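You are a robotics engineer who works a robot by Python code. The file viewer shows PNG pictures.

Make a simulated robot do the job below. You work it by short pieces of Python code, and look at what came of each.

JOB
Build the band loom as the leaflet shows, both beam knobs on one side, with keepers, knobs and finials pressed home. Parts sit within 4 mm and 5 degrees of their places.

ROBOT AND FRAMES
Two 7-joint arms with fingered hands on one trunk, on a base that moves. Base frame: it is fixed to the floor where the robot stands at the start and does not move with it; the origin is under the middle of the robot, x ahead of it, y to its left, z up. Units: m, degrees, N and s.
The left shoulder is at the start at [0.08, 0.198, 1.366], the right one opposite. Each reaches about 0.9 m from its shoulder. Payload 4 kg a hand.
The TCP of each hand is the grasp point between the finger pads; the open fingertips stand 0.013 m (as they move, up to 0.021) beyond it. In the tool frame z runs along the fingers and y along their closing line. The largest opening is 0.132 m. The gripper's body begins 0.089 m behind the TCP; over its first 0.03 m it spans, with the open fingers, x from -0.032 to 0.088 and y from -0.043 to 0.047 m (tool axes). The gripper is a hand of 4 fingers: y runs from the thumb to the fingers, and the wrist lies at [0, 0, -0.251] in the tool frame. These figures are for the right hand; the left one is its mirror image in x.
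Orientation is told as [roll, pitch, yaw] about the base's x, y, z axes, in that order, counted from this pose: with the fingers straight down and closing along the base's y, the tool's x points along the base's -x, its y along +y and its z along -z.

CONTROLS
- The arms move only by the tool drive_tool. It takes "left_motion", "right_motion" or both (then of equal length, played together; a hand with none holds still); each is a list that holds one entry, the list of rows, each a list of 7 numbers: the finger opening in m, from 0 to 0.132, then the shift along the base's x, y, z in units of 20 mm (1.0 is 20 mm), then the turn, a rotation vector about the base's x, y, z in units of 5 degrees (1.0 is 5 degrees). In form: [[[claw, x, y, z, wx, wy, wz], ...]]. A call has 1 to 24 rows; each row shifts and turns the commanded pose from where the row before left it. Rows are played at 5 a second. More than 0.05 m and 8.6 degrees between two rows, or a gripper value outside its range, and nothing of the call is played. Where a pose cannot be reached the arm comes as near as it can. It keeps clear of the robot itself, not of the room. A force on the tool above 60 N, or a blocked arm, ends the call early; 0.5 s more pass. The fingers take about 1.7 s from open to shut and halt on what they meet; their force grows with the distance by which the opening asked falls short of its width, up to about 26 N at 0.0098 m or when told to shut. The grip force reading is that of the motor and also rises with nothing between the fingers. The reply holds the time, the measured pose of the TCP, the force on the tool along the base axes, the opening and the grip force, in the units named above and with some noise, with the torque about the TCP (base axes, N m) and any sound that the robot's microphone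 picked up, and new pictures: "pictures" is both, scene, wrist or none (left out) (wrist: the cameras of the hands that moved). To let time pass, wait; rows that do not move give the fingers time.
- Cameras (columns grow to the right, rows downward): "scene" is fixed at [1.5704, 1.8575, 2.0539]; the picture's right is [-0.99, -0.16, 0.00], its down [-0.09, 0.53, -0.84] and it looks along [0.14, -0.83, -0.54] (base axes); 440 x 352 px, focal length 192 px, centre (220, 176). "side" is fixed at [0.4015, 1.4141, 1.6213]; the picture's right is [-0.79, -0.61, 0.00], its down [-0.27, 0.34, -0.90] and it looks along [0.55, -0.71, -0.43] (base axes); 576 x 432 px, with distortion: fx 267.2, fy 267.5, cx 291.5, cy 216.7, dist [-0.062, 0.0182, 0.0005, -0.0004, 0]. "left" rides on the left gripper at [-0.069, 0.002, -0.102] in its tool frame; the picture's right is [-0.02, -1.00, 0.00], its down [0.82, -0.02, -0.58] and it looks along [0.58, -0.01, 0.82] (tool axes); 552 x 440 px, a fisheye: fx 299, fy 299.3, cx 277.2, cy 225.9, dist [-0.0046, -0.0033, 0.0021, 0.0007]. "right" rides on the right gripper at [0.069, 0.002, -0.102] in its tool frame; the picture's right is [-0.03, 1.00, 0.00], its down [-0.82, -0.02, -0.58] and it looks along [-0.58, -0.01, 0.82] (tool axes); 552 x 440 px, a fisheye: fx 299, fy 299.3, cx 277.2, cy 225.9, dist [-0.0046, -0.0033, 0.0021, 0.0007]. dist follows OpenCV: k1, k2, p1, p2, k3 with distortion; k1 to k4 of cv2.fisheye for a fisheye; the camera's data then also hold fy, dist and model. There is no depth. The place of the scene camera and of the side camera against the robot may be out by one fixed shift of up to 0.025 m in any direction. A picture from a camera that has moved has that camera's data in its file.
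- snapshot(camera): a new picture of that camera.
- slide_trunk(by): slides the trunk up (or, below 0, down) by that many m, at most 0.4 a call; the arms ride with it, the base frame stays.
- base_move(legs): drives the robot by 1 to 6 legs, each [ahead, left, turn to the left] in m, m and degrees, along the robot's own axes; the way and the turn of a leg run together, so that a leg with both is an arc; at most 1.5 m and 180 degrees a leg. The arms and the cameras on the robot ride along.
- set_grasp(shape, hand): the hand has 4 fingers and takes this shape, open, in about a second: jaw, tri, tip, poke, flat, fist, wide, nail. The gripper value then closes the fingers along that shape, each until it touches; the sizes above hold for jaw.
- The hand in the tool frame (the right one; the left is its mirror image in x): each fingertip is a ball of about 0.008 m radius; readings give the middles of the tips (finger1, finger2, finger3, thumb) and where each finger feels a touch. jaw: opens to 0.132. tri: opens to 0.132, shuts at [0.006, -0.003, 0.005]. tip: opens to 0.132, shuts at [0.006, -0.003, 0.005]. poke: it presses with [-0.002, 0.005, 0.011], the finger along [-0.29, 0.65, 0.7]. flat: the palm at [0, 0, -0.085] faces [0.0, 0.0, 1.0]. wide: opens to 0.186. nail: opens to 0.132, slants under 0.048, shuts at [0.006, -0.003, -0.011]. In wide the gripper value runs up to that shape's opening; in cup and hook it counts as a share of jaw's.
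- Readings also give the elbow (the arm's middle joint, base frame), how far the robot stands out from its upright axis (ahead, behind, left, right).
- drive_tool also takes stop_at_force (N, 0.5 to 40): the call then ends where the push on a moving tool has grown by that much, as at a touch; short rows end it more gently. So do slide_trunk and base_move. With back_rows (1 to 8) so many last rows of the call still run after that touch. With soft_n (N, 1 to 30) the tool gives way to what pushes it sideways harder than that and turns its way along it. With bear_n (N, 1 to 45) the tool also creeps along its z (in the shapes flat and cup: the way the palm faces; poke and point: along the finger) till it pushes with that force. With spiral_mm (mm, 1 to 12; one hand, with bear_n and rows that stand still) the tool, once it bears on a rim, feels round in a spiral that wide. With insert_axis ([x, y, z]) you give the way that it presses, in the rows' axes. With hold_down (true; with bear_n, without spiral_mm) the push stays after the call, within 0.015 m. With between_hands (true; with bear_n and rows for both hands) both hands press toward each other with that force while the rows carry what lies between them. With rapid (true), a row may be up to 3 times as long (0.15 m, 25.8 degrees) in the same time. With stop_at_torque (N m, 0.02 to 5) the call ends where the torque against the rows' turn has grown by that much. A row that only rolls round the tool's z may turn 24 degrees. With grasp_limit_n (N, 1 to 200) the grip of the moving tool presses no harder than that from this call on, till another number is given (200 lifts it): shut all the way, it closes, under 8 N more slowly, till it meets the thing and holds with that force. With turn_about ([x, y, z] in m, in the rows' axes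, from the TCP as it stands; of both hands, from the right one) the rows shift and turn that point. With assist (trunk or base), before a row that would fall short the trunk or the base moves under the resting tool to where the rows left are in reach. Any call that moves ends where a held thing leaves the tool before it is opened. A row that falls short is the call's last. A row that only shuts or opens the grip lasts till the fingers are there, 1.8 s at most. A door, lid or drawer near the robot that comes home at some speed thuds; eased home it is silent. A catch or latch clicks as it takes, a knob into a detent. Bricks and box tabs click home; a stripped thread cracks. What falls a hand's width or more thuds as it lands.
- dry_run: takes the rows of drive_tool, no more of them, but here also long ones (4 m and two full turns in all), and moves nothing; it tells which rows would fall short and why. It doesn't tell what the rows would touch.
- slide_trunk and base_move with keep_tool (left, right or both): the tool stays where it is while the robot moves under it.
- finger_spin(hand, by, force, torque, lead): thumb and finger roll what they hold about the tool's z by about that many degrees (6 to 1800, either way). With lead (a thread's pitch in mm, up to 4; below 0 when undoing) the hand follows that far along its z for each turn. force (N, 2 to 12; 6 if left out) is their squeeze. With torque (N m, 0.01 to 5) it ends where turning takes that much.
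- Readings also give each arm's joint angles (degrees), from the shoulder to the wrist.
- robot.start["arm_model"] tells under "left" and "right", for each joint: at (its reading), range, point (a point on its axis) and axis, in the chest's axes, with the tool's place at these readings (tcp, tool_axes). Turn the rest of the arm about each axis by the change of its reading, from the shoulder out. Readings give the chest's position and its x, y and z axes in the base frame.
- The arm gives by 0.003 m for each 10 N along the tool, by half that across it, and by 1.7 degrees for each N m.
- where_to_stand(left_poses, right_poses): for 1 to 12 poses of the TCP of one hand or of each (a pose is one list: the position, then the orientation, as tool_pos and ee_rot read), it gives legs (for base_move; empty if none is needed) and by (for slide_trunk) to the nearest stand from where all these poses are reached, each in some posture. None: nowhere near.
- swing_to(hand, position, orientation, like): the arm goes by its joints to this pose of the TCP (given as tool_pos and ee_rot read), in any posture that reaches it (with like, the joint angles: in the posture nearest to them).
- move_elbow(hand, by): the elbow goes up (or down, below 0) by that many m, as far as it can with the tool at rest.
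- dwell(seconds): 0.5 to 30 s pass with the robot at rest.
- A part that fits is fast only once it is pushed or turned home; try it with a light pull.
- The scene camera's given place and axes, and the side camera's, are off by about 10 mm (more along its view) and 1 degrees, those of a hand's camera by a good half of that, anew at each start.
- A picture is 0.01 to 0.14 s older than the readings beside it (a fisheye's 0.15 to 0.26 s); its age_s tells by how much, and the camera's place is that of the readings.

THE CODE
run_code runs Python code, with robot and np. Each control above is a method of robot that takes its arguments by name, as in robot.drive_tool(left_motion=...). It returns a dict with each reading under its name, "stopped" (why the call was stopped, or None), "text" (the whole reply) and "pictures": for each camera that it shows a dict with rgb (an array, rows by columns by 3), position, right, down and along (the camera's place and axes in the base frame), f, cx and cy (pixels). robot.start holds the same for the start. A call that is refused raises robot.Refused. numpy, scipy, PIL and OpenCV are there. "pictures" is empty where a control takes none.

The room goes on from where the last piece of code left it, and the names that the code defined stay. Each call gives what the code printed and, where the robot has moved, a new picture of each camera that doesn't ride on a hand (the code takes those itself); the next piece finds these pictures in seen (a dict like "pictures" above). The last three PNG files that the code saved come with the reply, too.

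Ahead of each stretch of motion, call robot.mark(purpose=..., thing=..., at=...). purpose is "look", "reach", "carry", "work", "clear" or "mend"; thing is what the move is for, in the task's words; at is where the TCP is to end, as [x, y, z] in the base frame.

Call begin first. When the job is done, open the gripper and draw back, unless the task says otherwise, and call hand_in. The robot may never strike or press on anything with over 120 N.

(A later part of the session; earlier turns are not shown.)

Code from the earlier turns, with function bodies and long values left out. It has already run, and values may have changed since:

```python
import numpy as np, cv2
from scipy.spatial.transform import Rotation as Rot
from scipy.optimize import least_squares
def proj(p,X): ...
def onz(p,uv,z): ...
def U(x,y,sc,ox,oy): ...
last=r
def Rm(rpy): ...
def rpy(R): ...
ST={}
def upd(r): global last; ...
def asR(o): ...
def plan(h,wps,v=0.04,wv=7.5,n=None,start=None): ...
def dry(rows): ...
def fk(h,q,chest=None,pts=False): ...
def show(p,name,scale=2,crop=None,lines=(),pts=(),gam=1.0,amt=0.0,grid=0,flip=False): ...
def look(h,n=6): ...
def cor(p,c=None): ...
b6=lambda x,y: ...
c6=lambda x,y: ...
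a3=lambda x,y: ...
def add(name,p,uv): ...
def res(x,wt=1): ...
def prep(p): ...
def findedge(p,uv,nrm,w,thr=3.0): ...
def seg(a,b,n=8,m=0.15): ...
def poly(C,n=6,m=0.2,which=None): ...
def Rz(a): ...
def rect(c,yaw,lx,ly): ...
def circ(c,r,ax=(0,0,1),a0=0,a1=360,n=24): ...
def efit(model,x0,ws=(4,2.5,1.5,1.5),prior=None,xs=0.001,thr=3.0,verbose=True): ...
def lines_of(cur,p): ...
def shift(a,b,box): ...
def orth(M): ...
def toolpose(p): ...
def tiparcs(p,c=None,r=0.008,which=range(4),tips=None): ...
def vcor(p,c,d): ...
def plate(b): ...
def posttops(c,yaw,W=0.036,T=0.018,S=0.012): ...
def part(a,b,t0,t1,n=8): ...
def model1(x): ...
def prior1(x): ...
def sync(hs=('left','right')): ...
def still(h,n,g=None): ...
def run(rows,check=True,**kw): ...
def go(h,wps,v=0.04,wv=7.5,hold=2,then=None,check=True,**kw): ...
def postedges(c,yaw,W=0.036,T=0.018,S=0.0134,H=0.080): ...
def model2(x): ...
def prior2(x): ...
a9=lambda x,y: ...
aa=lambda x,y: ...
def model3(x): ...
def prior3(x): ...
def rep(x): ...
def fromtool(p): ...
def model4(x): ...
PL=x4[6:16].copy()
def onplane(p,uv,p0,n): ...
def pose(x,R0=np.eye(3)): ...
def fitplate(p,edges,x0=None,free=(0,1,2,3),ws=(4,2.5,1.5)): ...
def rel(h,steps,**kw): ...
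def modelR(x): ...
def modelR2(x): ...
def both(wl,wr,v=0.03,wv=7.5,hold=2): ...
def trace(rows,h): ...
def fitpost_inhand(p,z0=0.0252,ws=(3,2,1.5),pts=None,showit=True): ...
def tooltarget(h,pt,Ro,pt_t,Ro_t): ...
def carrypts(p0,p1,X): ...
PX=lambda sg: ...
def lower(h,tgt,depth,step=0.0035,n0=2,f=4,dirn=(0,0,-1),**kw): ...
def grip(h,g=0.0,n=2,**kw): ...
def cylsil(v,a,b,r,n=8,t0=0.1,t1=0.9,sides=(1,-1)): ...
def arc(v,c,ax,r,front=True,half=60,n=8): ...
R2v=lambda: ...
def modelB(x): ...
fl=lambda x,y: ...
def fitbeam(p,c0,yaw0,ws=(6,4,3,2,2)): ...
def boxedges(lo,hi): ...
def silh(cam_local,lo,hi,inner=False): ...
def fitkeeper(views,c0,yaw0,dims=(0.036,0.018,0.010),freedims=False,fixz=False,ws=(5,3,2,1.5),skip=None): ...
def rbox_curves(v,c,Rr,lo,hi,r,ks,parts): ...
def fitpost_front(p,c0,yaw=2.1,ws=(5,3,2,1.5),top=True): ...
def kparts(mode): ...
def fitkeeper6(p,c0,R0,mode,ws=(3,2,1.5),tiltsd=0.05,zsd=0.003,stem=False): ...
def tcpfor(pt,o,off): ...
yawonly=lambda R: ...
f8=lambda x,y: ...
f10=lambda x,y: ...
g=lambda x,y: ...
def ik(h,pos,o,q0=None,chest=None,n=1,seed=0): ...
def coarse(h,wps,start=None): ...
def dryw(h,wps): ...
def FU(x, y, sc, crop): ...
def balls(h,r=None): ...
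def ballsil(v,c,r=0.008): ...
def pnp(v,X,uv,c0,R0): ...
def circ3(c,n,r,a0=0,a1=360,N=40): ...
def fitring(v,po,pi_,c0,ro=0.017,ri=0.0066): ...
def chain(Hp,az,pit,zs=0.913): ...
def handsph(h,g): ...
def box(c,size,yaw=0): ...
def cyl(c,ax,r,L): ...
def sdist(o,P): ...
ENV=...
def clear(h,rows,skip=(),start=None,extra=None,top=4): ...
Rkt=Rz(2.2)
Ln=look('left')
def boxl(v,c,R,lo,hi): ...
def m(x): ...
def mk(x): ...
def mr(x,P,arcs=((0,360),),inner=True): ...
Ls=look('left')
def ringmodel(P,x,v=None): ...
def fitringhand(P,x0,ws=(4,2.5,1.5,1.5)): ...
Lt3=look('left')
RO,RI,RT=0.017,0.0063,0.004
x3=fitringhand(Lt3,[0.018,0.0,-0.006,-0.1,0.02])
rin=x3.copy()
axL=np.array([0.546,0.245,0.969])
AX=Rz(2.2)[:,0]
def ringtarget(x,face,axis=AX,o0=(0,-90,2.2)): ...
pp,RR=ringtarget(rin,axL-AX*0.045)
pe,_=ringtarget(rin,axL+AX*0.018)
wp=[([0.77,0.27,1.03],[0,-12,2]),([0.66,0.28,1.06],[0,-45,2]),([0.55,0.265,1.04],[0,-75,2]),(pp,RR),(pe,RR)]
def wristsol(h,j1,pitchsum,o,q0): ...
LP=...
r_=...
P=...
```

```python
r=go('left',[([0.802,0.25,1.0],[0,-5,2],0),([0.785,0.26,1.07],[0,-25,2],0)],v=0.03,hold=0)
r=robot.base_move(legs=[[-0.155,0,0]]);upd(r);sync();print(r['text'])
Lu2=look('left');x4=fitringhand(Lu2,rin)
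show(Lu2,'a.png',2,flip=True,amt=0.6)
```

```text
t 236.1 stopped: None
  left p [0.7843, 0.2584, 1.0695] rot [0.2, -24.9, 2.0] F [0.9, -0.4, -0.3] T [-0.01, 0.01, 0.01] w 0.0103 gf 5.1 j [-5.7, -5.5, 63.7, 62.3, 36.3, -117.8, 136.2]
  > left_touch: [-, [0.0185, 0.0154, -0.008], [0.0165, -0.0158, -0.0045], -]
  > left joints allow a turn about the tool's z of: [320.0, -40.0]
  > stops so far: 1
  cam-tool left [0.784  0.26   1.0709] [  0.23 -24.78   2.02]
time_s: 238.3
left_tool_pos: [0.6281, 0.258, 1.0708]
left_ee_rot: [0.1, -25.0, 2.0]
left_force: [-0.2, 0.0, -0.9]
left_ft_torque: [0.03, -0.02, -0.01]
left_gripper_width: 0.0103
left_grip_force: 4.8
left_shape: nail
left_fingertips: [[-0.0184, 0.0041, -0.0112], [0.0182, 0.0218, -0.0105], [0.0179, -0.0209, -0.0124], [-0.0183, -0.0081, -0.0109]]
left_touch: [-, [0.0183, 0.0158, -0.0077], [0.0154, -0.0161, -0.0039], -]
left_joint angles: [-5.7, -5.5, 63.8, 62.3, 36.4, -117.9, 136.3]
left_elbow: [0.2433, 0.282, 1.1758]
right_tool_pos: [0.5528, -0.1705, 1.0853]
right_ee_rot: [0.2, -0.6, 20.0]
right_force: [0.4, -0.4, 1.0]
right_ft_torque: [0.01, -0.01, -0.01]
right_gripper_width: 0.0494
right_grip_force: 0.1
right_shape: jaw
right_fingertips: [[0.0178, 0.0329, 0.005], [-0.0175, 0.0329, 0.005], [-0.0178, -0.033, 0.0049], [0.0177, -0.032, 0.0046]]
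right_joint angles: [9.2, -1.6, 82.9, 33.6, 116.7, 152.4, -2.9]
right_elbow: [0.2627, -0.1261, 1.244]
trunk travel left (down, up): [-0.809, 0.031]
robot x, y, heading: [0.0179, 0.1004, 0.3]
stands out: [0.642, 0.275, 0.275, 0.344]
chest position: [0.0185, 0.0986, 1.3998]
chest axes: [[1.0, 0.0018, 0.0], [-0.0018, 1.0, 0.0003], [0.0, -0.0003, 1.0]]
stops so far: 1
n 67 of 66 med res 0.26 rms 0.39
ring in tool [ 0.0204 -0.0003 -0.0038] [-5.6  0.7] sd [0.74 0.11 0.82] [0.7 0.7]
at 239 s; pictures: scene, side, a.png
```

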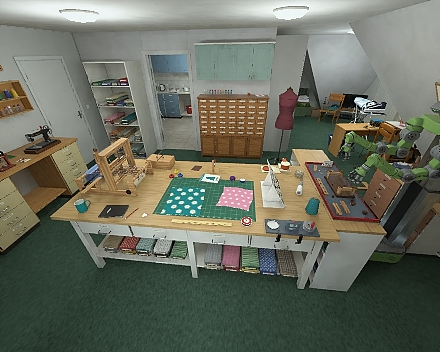

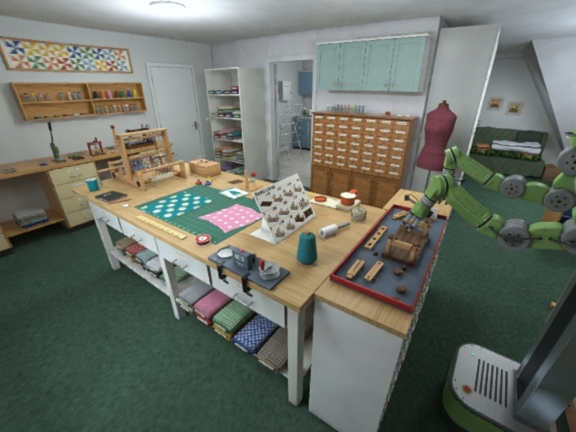

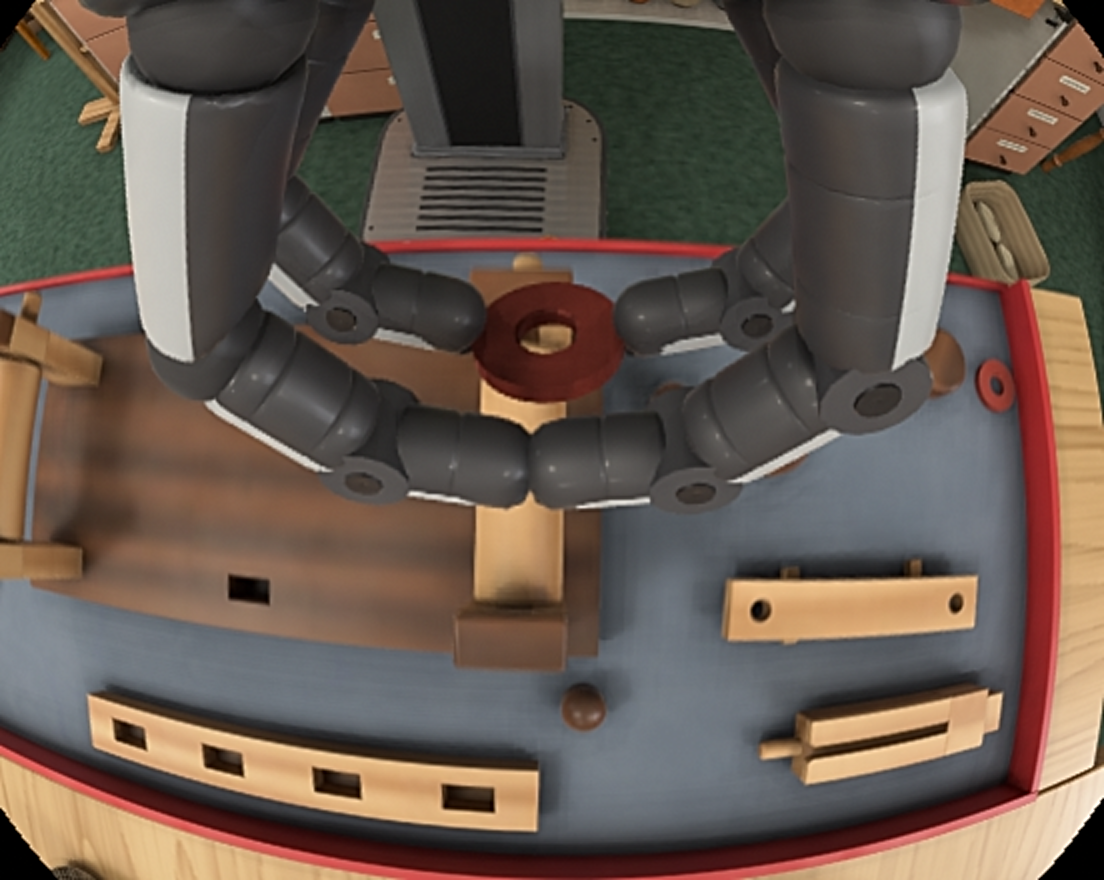

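```python
rin=np.r_[0.0195,-0.0002,-0.0052,np.radians(-5.55),np.radians(0.7)]
ENV['rimnear']=box([0.505,0.11,0.897],[0.012,0.95,0.027],2.1)
print(onz(cor(Lu2),np.array([fl(528,242),fl(528,252),fl(528,254)]),0.91))
def swingsim(h,q1,g=0.04,extra=None,n=30,verbose=True):
    q0=np.array(last[h+'_joint angles']);best={};T=[]
    for t in np.linspace(0,1,n):
        p,R=fk(h,q0*(1-t)+np.array(q1)*t);T.append(p);S=handsph(h,g)
        if extra is not None:S=np.r_[S,extra]
        P=S[:,:3]@R.T+p
        for k,o in ENV.items():
            d=(sdist(o,P)-S[:,3]).min()
            if k not in best or d<best[k][0]:best[k]=(round(d,4),round(t,2))
    print(sorted(best.items(),key=lambda t:t[1][0])[:3]);
    if verbose: print(np.array(T)[::4].round(3))
pp,RR=ringtarget(rin,axL-AX*0.03);pp[2]=1.055;print(pp)
s=ik('left',pp,RR,q0=[-24,-50,38,84,47,36,29])[0];print(s);swingsim('left',s[1])
s2=ik('left',pp,RR,q0=[-20,-35,55,75,70,20,10])[0];print(s2);swingsim('left',s2[1])
```

```text
[[0.5055 0.2416 0.91  ]
 [0.5115 0.242  0.91  ]
 [0.5127 0.2421 0.91  ]]
[0.517  0.2436 1.055 ]
(np.float64(0.0), array([-13., -52.,  42.,  93.,  47.,  14.,  36.]))
[('NL', (np.float64(0.0091), np.float64(0.72))), ('beamL', (np.float64(0.0319), np.float64(0.21))), ('FL', (np.float64(0.0401), np.float64(0.17)))]
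[[0.628 0.258 1.073]
 [0.631 0.202 1.041]
 [0.627 0.16  1.026]
 [0.618 0.134 1.024]
 [0.605 0.128 1.029]
 [0.586 0.143 1.038]
 [0.561 0.177 1.048]
 [0.526 0.227 1.055]]
(np.float64(0.0), array([-13., -47.,  33.,  99.,  56.,  12.,  28.]))
[('NL', (np.float64(0.0173), np.float64(0.76))), ('beamL', (np.float64(0.0354), np.float64(0.17))), ('FL', (np.float64(0.0421), np.float64(0.14)))]
[[0.628 0.258 1.073]
 [0.631 0.198 1.042]
 [0.626 0.151 1.028]
 [0.616 0.122 1.028]
 [0.602 0.116 1.035]
 [0.584 0.133 1.045]
 [0.559 0.17  1.053]
 [0.526 0.224 1.054]]
at 239 s; pictures: none, as the robot has not moved
```

```python
ENV['rimnear']=box([0.511,0.11,0.897],[0.008,0.95,0.027],2.1)
pe,_=ringtarget(rin,axL+AX*0.018)
print(dry({'left':coarse('left',[([0.56,0.25,1.07],[0,-60,0]),(pp,RR),(pe-[0.03,0,0],RR),(pe,RR)])})[:400])
for t in ([0.49,0.25,1.10],[0.47,0.26,1.09],[0.50,0.25,1.13]):
    s=ik('left',t,RR,q0=[-13,-52,42,93,50,14,30])[0];print(t,s);swingsim('left',s[1],verbose=False)
```

```text
left hand would fall short: row 3, 4 (row 3: joint 7 at its end (1 is at the shoulder); short by 0.063 m and 2.0 degrees; another posture of the arm reaches the last pose; with assist the robot looks for a place from which the rows are in reach)
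[0.49, 0.25, 1.1] (np.float64(0.0), array([-12., -65.,  51.,  99.,  57.,  12.,  27.]))
[('NL', (np.float64(0.021), np.float64(0.31))), ('beamL', (np.float64(0.0363), np.float64(0.14))), ('FL', (np.float64(0.0472), np.float64(0.14)))]
[0.47, 0.26, 1.09] (np.float64(0.0), array([-10., -60.,  37., 108.,  49.,  10.,  37.]))
[('NL', (np.float64(0.0019), np.float64(0.38))), ('beamL', (np.float64(0.0242), np.float64(0.38))), ('axL', (np.float64(0.0369), np.float64(0.48)))]
[0.5, 0.25, 1.13] (np.float64(0.0), array([-12., -66.,  55., 101.,  87.,   9.,  -1.]))
[('NL', (np.float64(0.0386), np.float64(0.14))), ('beamL', (np.float64(0.0469), np.float64(0.1))), ('FL', (np.float64(0.0555), np.float64(0.1)))]
at 241 s; pictures: scene, side
```

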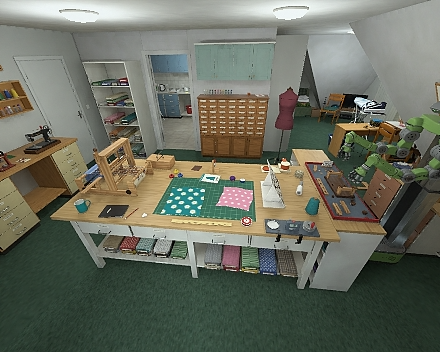

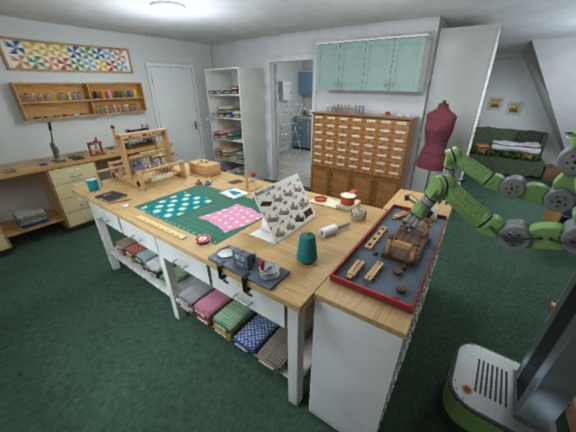

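```python
r=go('left',[([0.575,0.255,1.08],[0,-58,0],0),([0.522,0.25,1.075],RR,0)],v=0.025,wv=7,hold=0)
tgt=np.array([0.515,0.2436,1.05])
q=np.array(last['left_joint angles']);s=ik('left',tgt,RR,q0=np.r_[q[:4],55,14,30])[0];print(s);swingsim('left',s[1])
```

```text
t 247.0 stopped: None
  left p [0.5226, 0.2497, 1.0735] rot [158.3, -89.5, -161.5] F [-0.9, 0.2, -0.1] T [-0.01, 0.01, 0.02] w 0.0104 gf 5.3 j [-11.0, -28.2, -1.4, 122.7, -69.5, -9.3, 163.7]
  > left_touch: [-, [0.0183, 0.0149, -0.008], [0.0178, -0.0173, -0.0046], -]
  > left joints allow a turn about the tool's z of: [360.0, 0.0]
  > stops so far: 1
  cam-tool left [0.5228 0.249  1.0749] [ 163.67  -89.45 -166.85]
(np.float64(0.0), array([-13., -32.,   5., 115.,  69.,  11.,  15.]))
[('NL', (np.float64(0.0443), np.float64(1.0))), ('axL', (np.float64(0.0596), np.float64(1.0))), ('beamL', (np.float64(0.0723), np.float64(1.0)))]
[[0.522 0.248 1.074]
 [0.519 0.232 1.064]
 [0.517 0.218 1.061]
 [0.515 0.209 1.063]
 [0.513 0.208 1.067]
 [0.513 0.213 1.069]
 [0.514 0.224 1.067]
 [0.515 0.237 1.056]]
at 247 s; pictures: scene, side
```

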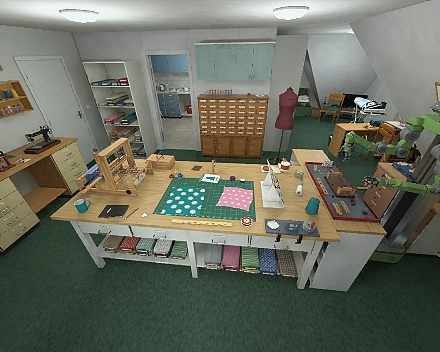

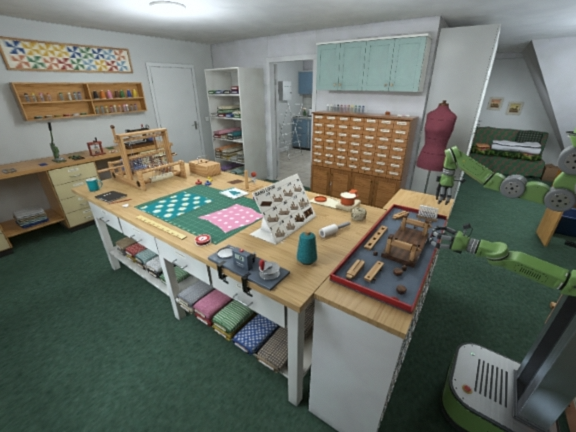

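```python
o_=rpy(RR);print(o_,np.abs(Rm(o_)-RR).max())
r=robot.swing_to(hand='left',position=tgt.tolist(),orientation=[float(a) for a in o_],like=[-13,-36,14,110,65,11,19]);upd(r);sync();print(r['text'][:900])
Lv=look('left');v=cor(Lv);x4=fitringhand(Lv,rin)
NLt=np.array([0.5735,0.246,0.991])
ls=boxl(v,NLt,Rkt,[-.009,-.018,-.078],[.009,.018,0])+[proj(v,circ3(axL,AX,0.006))]
show(Lv,'a.png',2,amt=0.6,lines=ls)
```

```text
[177.225  -89.3003 179.425 ] 7.840950111415168e-16
time_s: 252.5
left_tool_pos: [0.5144, 0.2437, 1.0494]
left_ee_rot: [-174.1, -89.2, 171.0]
left_force: [-0.1, 0.5, 0.3]
left_ft_torque: [-0.02, 0.02, -0.01]
left_gripper_width: 0.0096
left_grip_force: 5.1
left_shape: nail
left_fingertips: [[-0.0184, 0.0041, -0.0112], [0.0183, 0.0205, -0.0119], [0.018, -0.02, -0.0114], [-0.0183, -0.0081, -0.0109]]
left_touch: [-, [0.0165, 0.0147, -0.0043], [0.0182, -0.0151, -0.0039], -]
left_joint angles: [-13.4, -39.4, 18.5, 107.4, 63.3, 12.7, 20.7]
left_elbow: [-0.0353, 0.3259, 1.0986]
right_tool_pos: [0.5556, -0.1703, 1.0841]
right_ee_rot: [0.2, -0.3, 20.2]
right_force: [0.4, 0.1, -0.3]
right_ft_torque: [0.0, 0.0, 0.01]
right_gripper_width: 0.0489
right_grip_force: 0.1
right_shape: jaw
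right_fingertips: [[0.0178, 0.0329, 0.005], [-0.0175, 0.0329, 0.005], [-0.0178, -0.033, 0.0049], [0.0177, -0.032, 0.0046]]
right_joint angles: [9.2, -1.2, 82.1, 33.8, 116
n 66 of 66 med res 0.18 rms 0.29
ring in tool [ 0.0202 -0.0012 -0.0025] [-2.4  3.2] sd [0.68 0.09 0.78] [0.6 0.8]
at 253 s; pictures: scene, side, a.png
```

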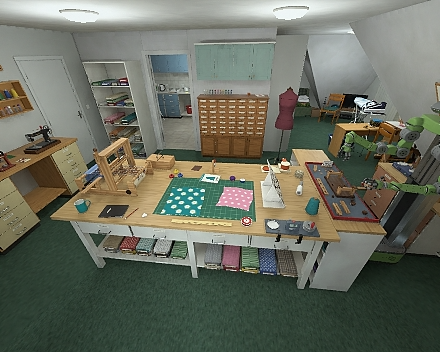

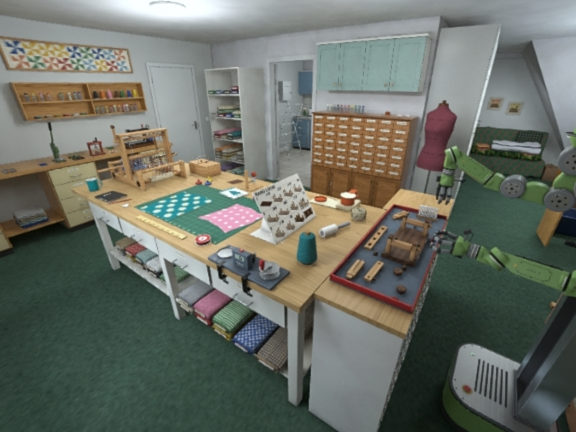

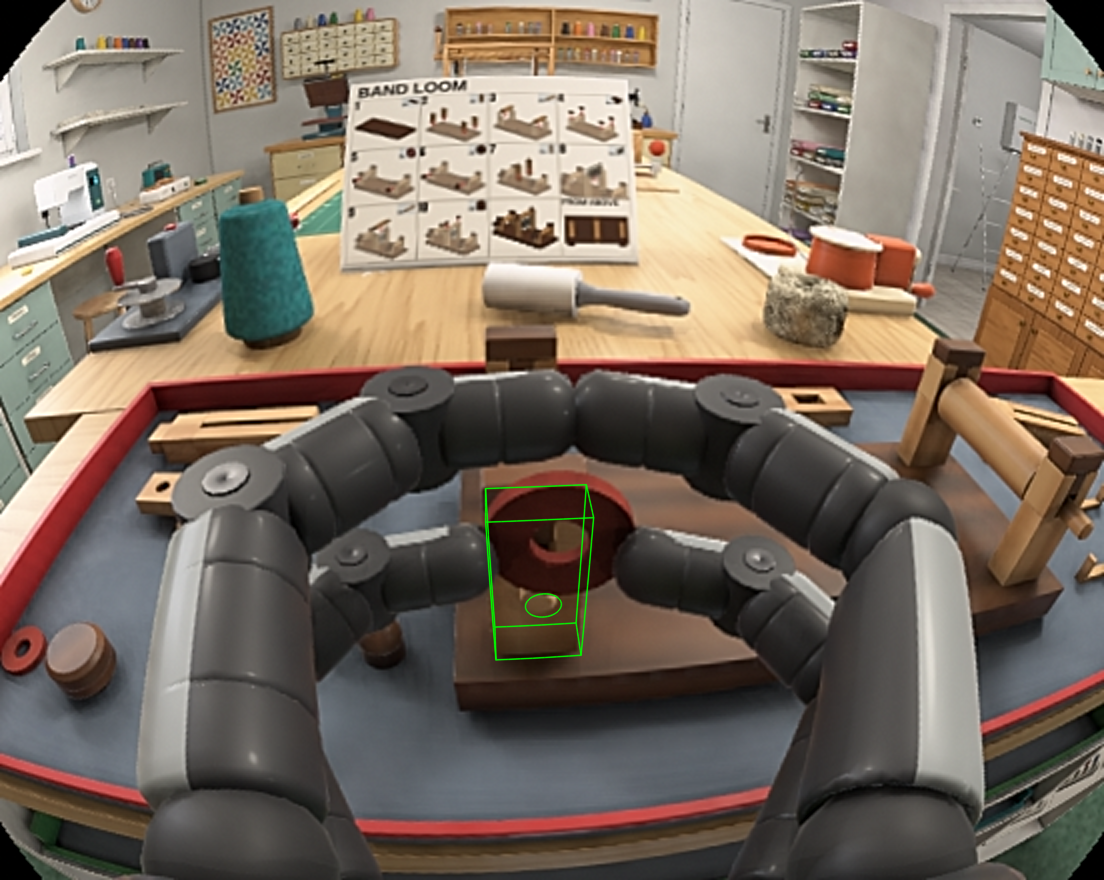

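```python
c6=(215,215,345,365)
show(Lv,'a.png',7,crop=c6,amt=0.6,gam=0.6)
show(Lv,'b.png',7,crop=c6,amt=0.6,gam=0.6,lines=ls+[l for p,l in ringmodel(Lv,x4)])
print(PL)
```

```text
[0.6365 0.1089 0.9141 0.0214 0.16   0.3499 0.058  0.14   0.0125 0.0245]
at 253 s; pictures: a.png, b.png
```

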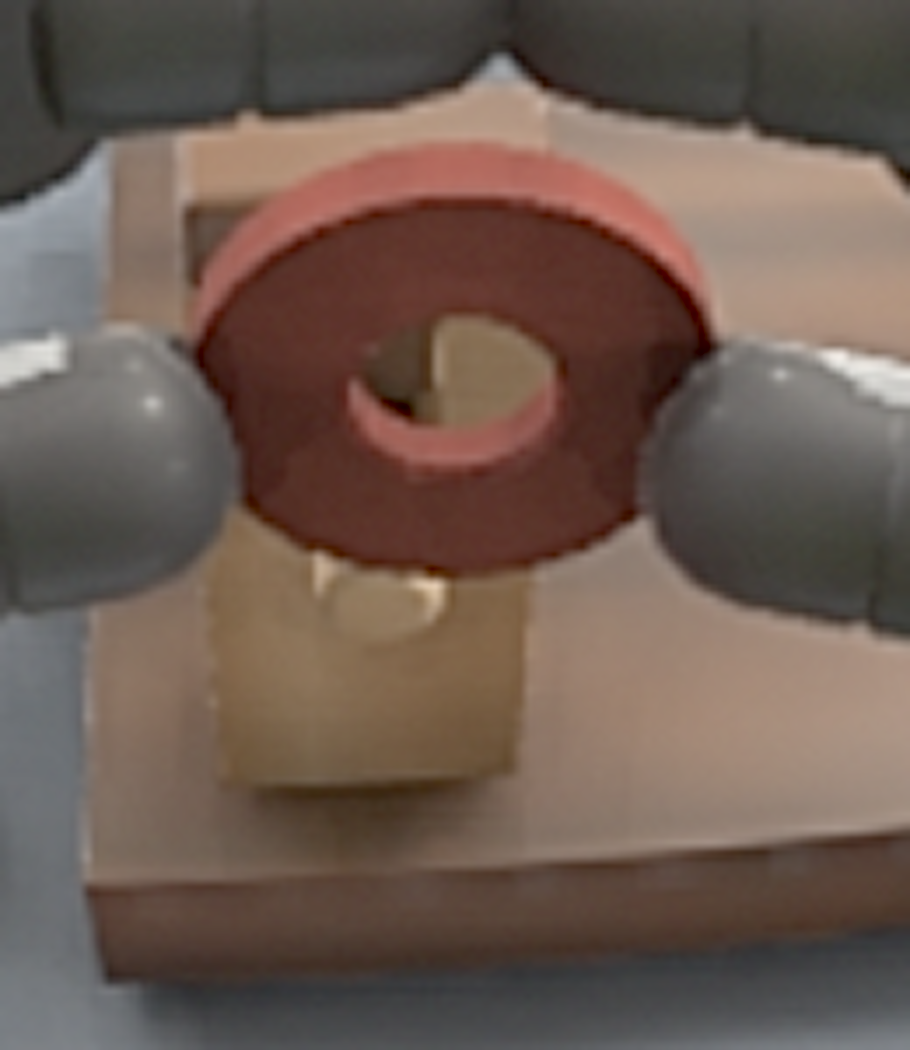

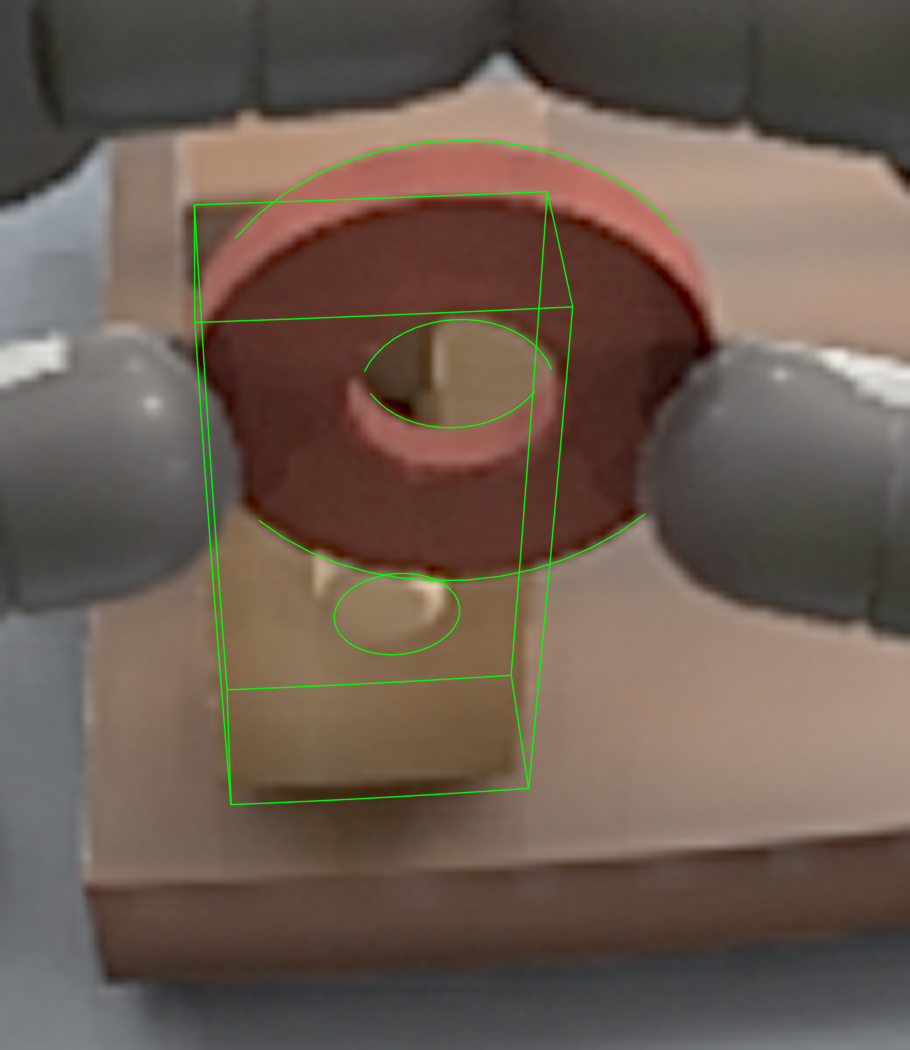

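```python
def mpl(x):
    Rr=Rz(x[3]*100);f=lambda l:l@Rr.T+x[:3]
    ls=[seg([-.08,.173,0],[-.08,.08,0],16,0),seg([-.08,-.08,0],[-.08,-.172,0],10,0),seg([-.078,.175,0],[-.035,.175,0],8,0),seg([.03,.175,0],[.055,.175,0],4,0),seg([.08,0.0,0],[.08,-.11,0],10,0),seg([-.075,-.175,0],[-.05,-.175,0],4,0),
        seg([-.067,.158,0.002],[-.067,.158,0.045],8,0),seg([-.067,.122,0.002],[-.067,.122,0.04],8,0),seg([-.067,.156,0],[-.067,.124,0],8,0)]
    return [(Lv,proj(v,f(l))) for l in ls]
xpl=efit(mpl,[0.6375,0.1098,0.915,0.0214],ws=(3,2,1.5));print(xpl,efit.sd*1000,[round(float(np.median(e)),2) if len(e) else None for p,e in efit.per])
Rr=Rz(xpl[3]*100);AX=Rr[:,0]
pf=xpl[:3]+Rr@[-0.067,0.14,0.056];print('post face at axle',pf)
for nm,q in(('face centre',(383,606)),('left',(314,575)),('right',(447,585))): print(nm,onz(v,np.array([U(*q,7,c6[0],c6[1])]),pf[2]))
show(Lv,'a.png',2,amt=0.6,lines=[l for p,l in mpl(xpl)])
```

```text
n 67 of 76 med res 0.26 rms 0.49
[0.6379 0.1092 0.9143 0.0212] [0.3755 0.1718 0.4816 0.7457] [0.16, 0.2, 0.44, 0.7, 0.87, 0.18, 0.2, 0.53, 0.35]
post face at axle [0.5657 0.2467 0.9703]
face centre [[0.5461 0.2463 0.9703]]
left [[0.5502 0.2528 0.9703]]
right [[0.5485 0.2401 0.9703]]
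at 253 s; pictures: a.png
```

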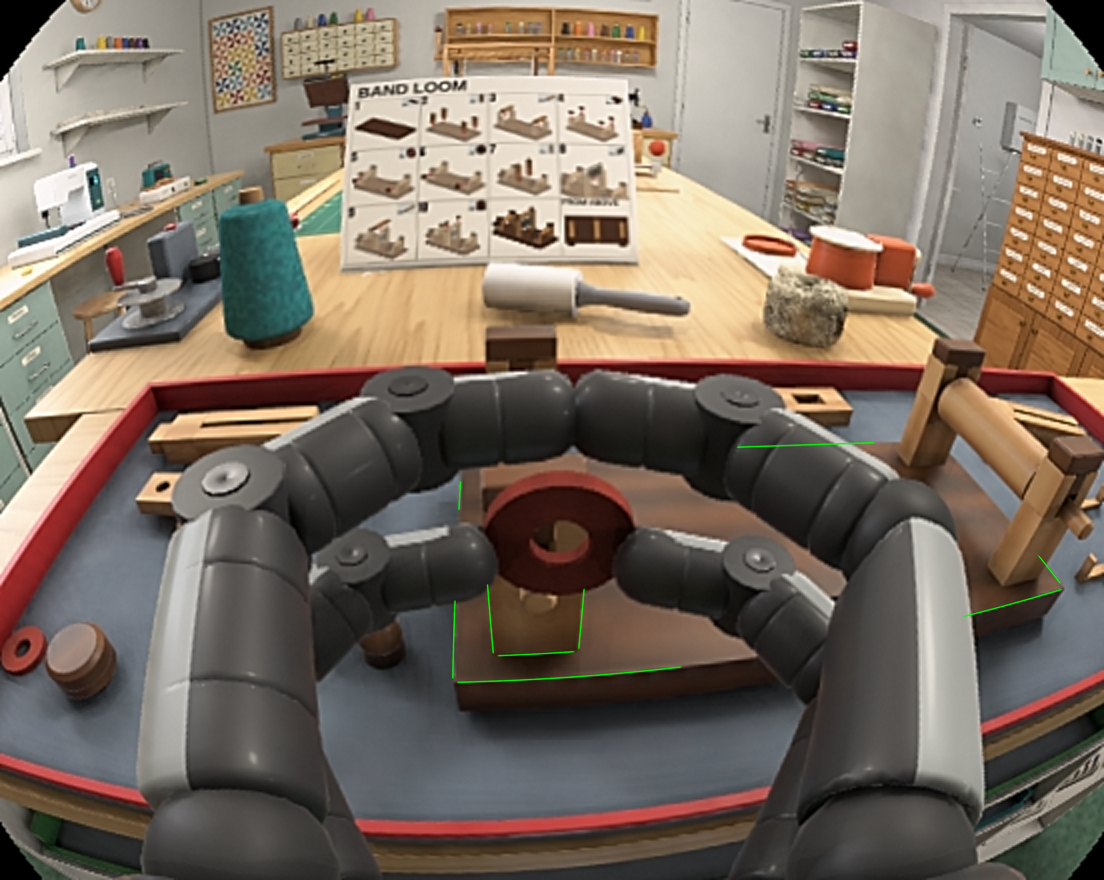

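```python
axL=np.array([0.5465,0.2462,0.9703])
rin=np.r_[0.0186,-0.0011,-0.0044,np.radians(-2.4),np.radians(2.0)]
pp,RR=ringtarget(rin,axL-AX*0.005);print(pp)
rows=plan('left',[(pp+[-0.016,0,0.018],RR,0),(pp,RR,0)],v=0.016)
r=run({'left':rows+still('left',2)})
print(r.get('left_touch'))
Lw=look('left');v=cor(Lw);x4=fitringhand(Lw,rin)
c7=(205,165,355,345)
show(Lw,'a.png',6,crop=c7,amt=0.6,gam=0.6)
show(Lw,'b.png',6,crop=c7,amt=0.6,gam=0.6,lines=boxl(v,xpl[:3]+Rr@[-0.058,0.14,0.078],Rr,[-.009,-.018,-.078],[.009,.018,0.012])+[proj(v,circ3(axL,AX,0.005)),proj(v,circ3(axL+AX*0.001,AX,0.006))])
```

```text
[0.5413 0.2469 0.989 ]
t 257.2 stopped: None
  left p [0.5407, 0.2456, 0.9895] rot [174.5, -88.3, -174.8] F [-0.4, -0.2, 0.1] T [0.0, -0.01, 0.01] w 0.0095 gf 4.8 j [-14.3, -26.2, 7.8, 95.7, 38.2, 23.1, 41.3]
  > left_mean force: [-0.06, 0.39, -0.08]
  > left_touch: [-, [0.0172, 0.0149, -0.004], [0.0183, -0.015, -0.0037], -]
  > right_mean force: [0.4, -0.44, 0.31]
  > left joints allow a turn about the tool's z of: [220.0, -130.0]
  > stops so far: 1
  cam-tool left [0.5412 0.2471 0.9904] [ 177.46  -88.13 -177.88]
[None, [0.0172, 0.0149, -0.004], [0.0183, -0.015, -0.0037], None]
n 67 of 66 med res 0.12 rms 0.32
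ring in tool [ 0.0195 -0.001  -0.0033] [-1.6  2.8] sd [0.55 0.08 0.62] [0.6 0.6]
at 258 s; pictures: scene, side, a.png, b.png
```

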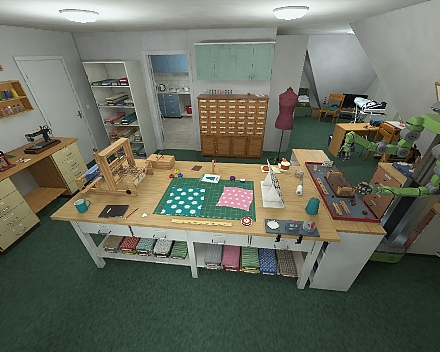

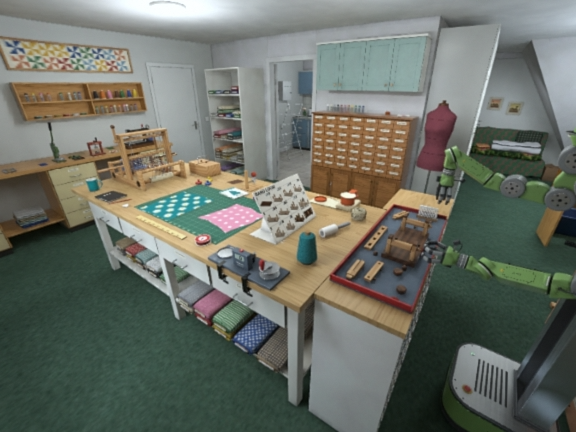

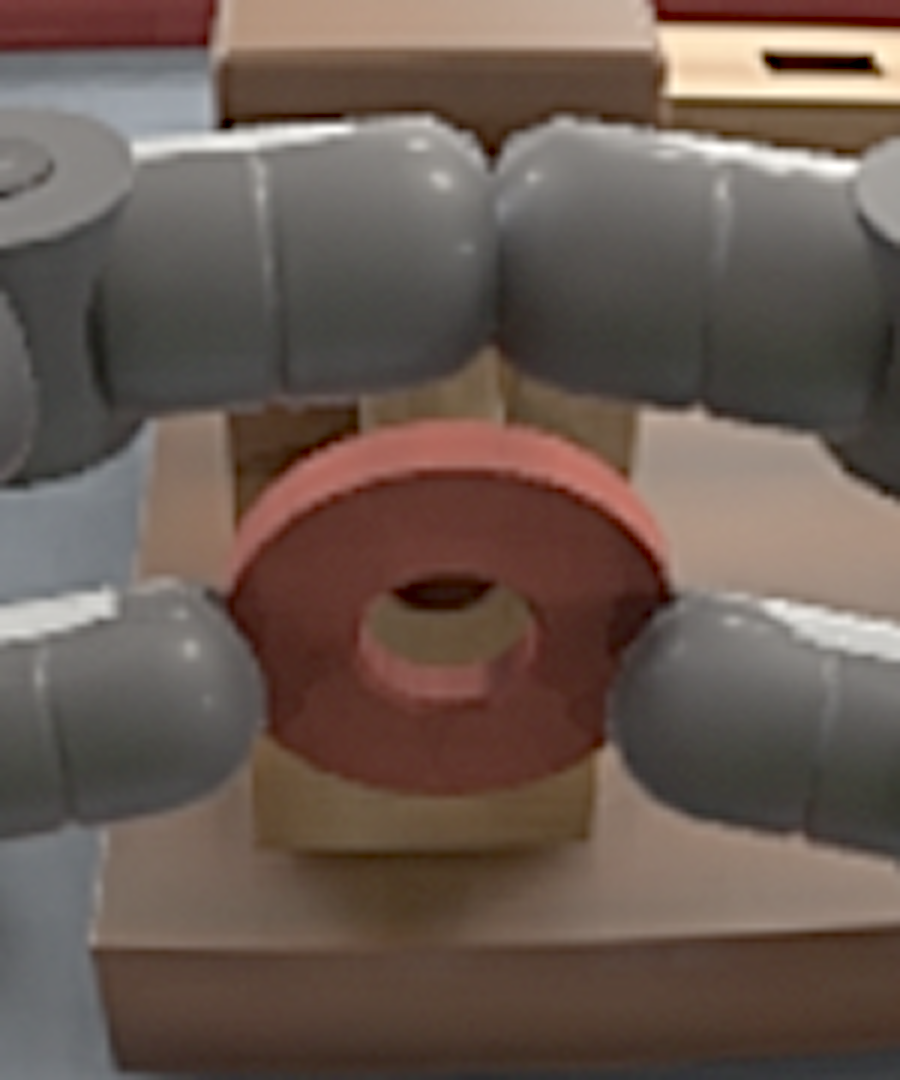

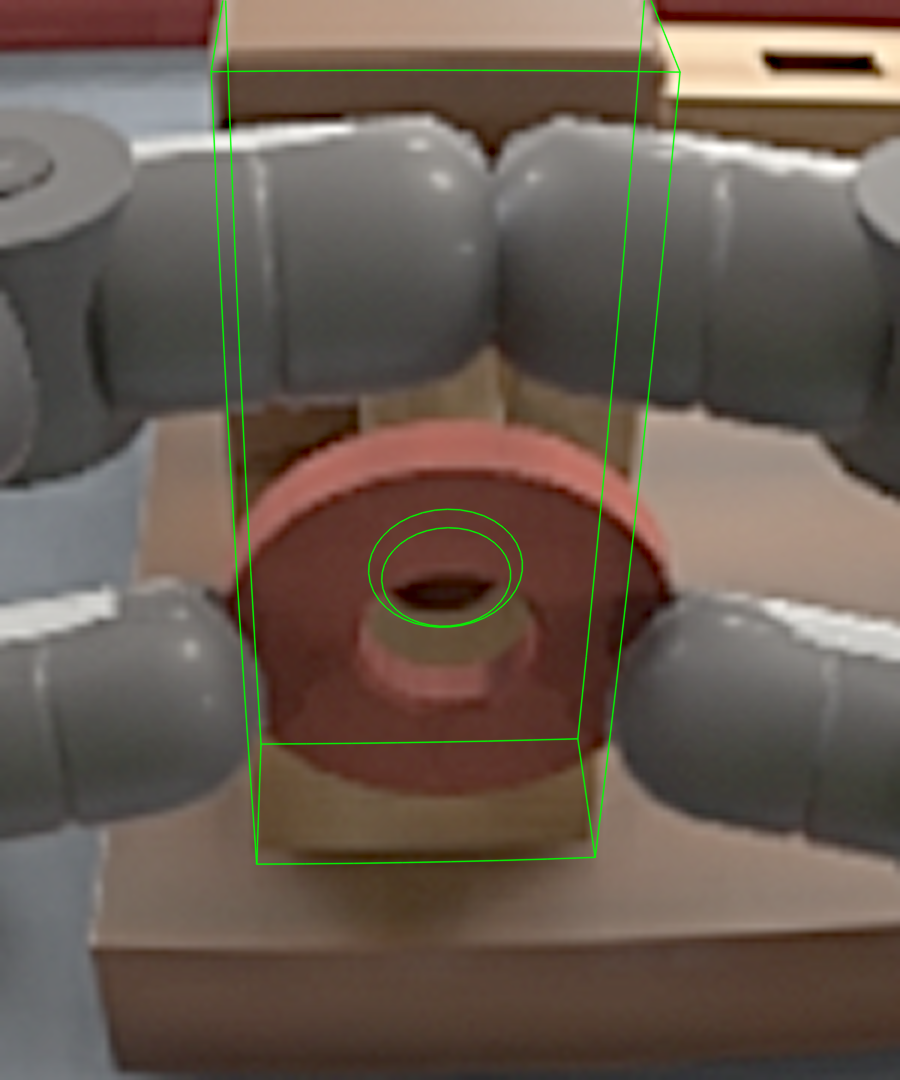

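```python
def mNL(x,P,sy=0.14,axle=True):
    vv=cor(P);f=lambda l:l@Rr.T+x[:3]
    ls=[seg([-.08,sy+.033,0],[-.08,sy-.03,0],12,0),seg([-.078,.175,0],[-.06,.175,0],6,0),seg([-.067,sy+.018,0.002],[-.067,sy+.018,0.018],4,0),seg([-.067,sy-.018,0.002],[-.067,sy-.018,0.018],4,0),seg([-.067,sy+.016,0],[-.067,sy-.016,0],8,0),
        seg([-.067,sy+.018,0.05],[-.067,sy+.018,0.058],3,0),seg([-.067,sy-.018,0.055],[-.067,sy-.018,0.059],3,0),seg([-.0664,sy+.015,0.0894],[-.0664,sy-.015,0.0894],8,0),seg([-.0495,sy+.015,0.0899],[-.0495,sy-.015,0.0899],8,0),
        seg([-.065,sy+.018,0.0885],[-.052,sy+.018,0.0885],4,0),seg([-.065,sy-.018,0.0885],[-.052,sy-.018,0.0885],4,0)]
    return [(P,proj(vv,f(l))) for l in ls]
xq=efit(lambda x:mNL(x,Lw),xpl[:3]+[0,0.0003,0.0013],ws=(3,2,1.5));print(xq,xq-xpl[:3],efit.sd*1000,[round(float(np.median(e)),2) if len(e) else None for p,e in efit.per])
pf=xq+Rr@[-0.067,0.14,0.056];print('face',pf)
print('axle low edge',onz(v,np.array([U(443,611,6,c7[0],c7[1])]),pf[2]-0.005),'sides',onz(v,np.array([U(360,410,6,c7[0],c7[1]),U(503,405,6,c7[0],c7[1])]),pf[2]))
tp_,Rt=toolpose(Lw)
for xx in (x4,rin): print('ring far face',tp_+Rt@(xx[:3]+[0,0,RT]))
```

```text
n 55 of 64 med res 0.28 rms 0.77
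[0.6392 0.1095 0.9148] [0.0013 0.0003 0.0006] [0.2356 0.0951 0.1797] [0.27, 0.76, 0.38, 0.22, 0.31, 0.26, 0.22, 2.04, 0.21, 0.28, 0.39]
face [0.567  0.2469 0.9708]
axle low edge [[0.5477 0.2463 0.9658]] sides [[0.5683 0.2534 0.9708]
 [0.5693 0.2409 0.9708]]
ring far face [0.5429 0.246  0.9709]
ring far face [0.5417 0.2459 0.9718]
at 258 s; pictures: none, as the robot has not moved
```

```python
robot.mark(purpose="carry",thing="red ring",at=(ST['left']['p']+AX*0.024).tolist())
r=rel('left',[tuple(AX*0.002+[0,0.0001,-0.0005])]+[tuple(AX*0.002)]*5+[tuple(AX*0.003)]*4,stop_at_force=3)
print(r.get('left_touch'))
Lx=look('left');v=cor(Lx)
show(Lx,'a.png',6,crop=c7,amt=0.6,gam=0.6)
```

```text
t 260.3 stopped: stopped in row 8 (left hand): the force on the tool changed by as much as was asked; the commanded pose now lies on the row's line, as far along as the tool got
  left p [0.552, 0.2465, 0.9883] rot [174.3, -88.3, -174.8] F [0.0, 0.4, -1.2] T [-0.03, 0.03, -0.01] w 0.0095 gf 5.0 j [-13.2, -24.3, 7.7, 94.3, 37.0, 21.7, 43.0]
  > left_touch: [-, [0.021, 0.0151, -0.0048], [0.0182, -0.0149, -0.0041], -]
  > left joints allow a turn about the tool's z of: [220.0, -130.0]
  > stops so far: 1
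  > stopped in row 8 (left hand): the force on the tool changed by as much as was asked; the commanded pose now lies on the row's line, as far along as the tool got
  cam-tool left [0.553  0.2482 0.9891] [ 175.16  -88.22 -175.59]
[None, [0.021, 0.0151, -0.0048], [0.0182, -0.0149, -0.0041], None]
at 261 s; pictures: scene, side, a.png
```

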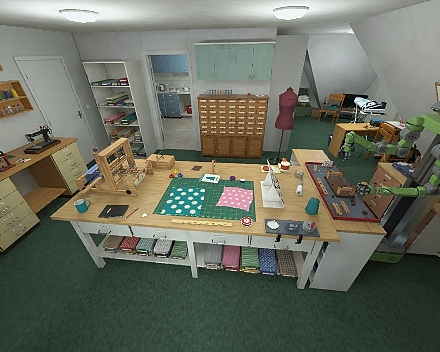

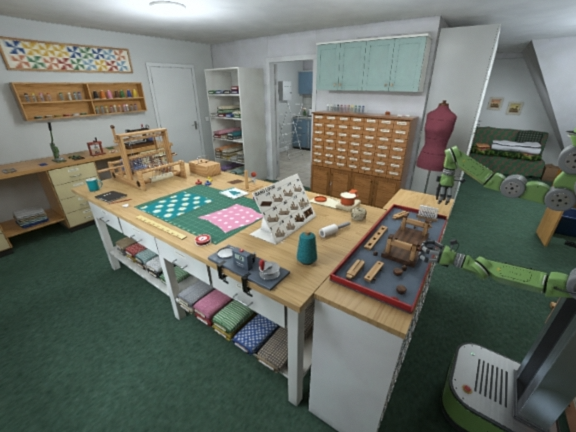

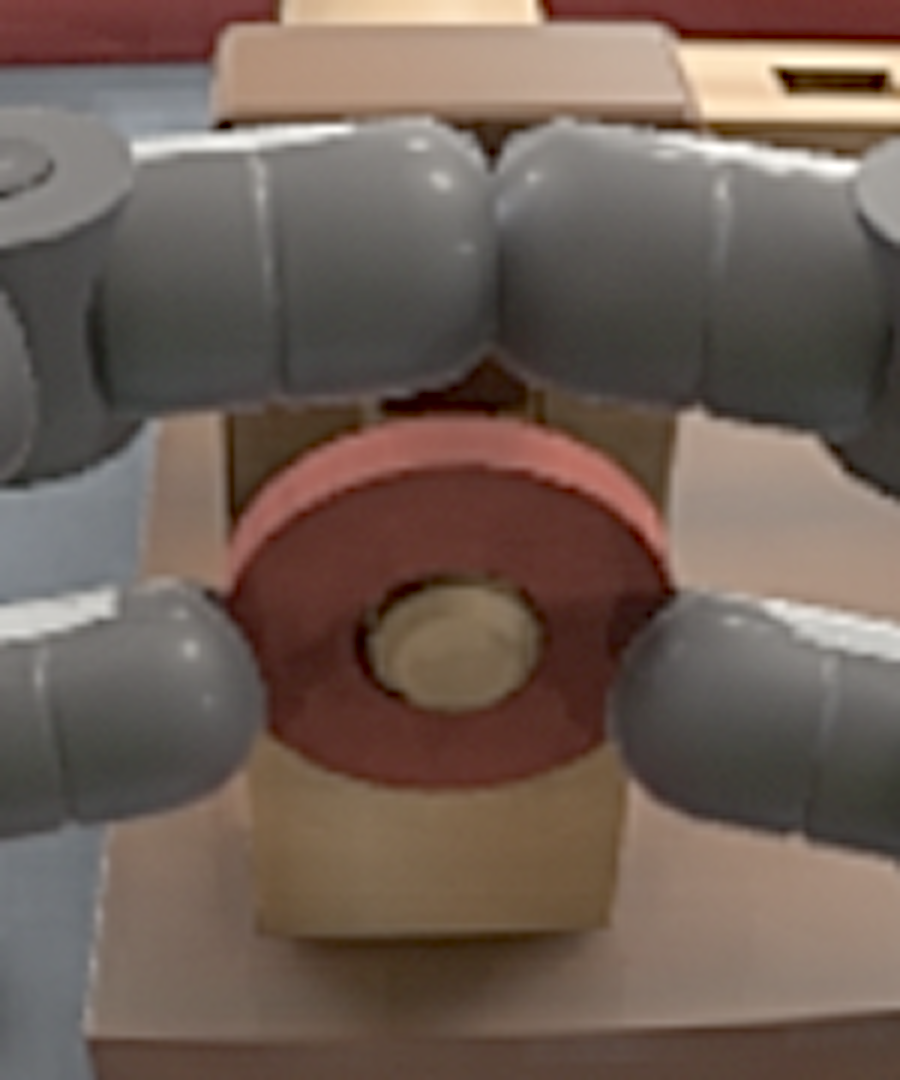

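```python
r=rel('left',[tuple(AX*0.002+[0,-0.0004,0])]+[tuple(AX*0.0025)]*5+[(0,0,0)],stop_at_force=6)
print(r.get('left_touch'),[l for l in r['text'].split('\n') if 'heard' in l])
Lx=look('left');v=cor(Lx)
show(Lx,'a.png',6,crop=c7,amt=0.6,gam=0.6)
```

```text
t 264.9 stopped: None
  left p [0.5669, 0.2472, 0.9879] rot [175.0, -88.2, -175.6] F [-1.4, -0.2, 3.5] T [-0.02, 0.07, 0.02] w 0.0096 gf 5.5 j [-12.3, -22.0, 7.8, 92.6, 36.6, 20.6, 43.9]
  > left_touch: [-, [0.0226, 0.0149, -0.0049], [0.0231, -0.0157, -0.005], -]
  > left joints allow a turn about the tool's z of: [220.0, -130.0]
  > stops so far: 1
  cam-tool left [0.567  0.2472 0.991 ] [ 177.    -88.19 -177.44]
[None, [0.0226, 0.0149, -0.0049], [0.0231, -0.0157, -0.005], None] []
at 266 s; pictures: scene, side, a.png
```

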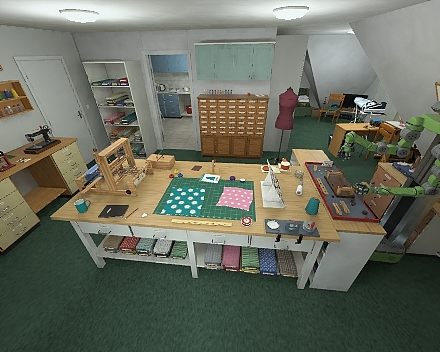

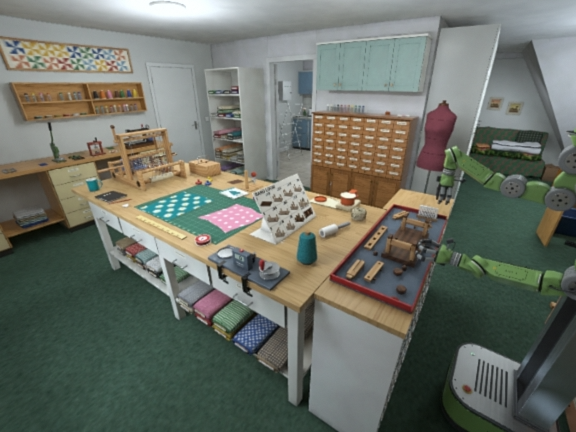

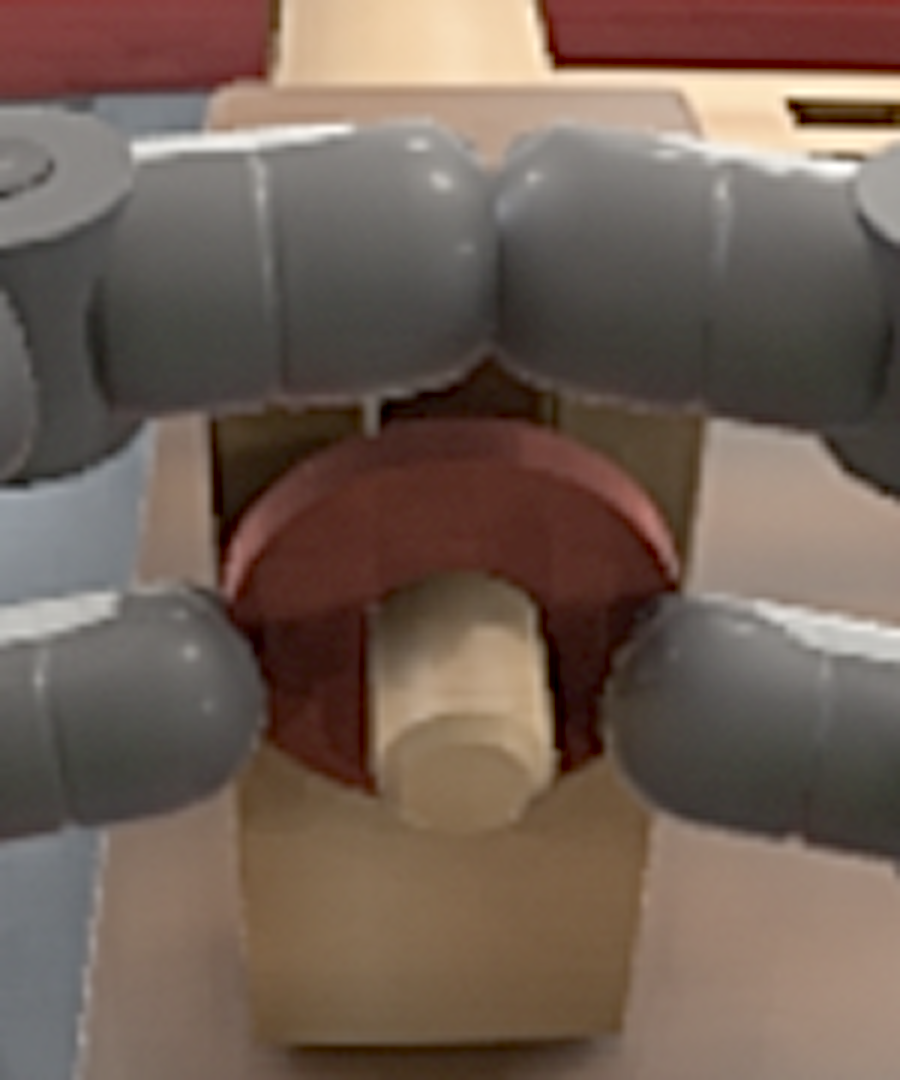

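```python
show(Lv,'a.png',7,crop=(0,270,130,420),amt=0.6)
show(Ln,'b.png',7,crop=(0,140,190,260),amt=0.6,flip=True)
show(Lu2,'c.png',7,crop=(10,200,130,320),amt=0.6,flip=True)
```

```text
at 266 s; pictures: a.png, b.png, c.png
```

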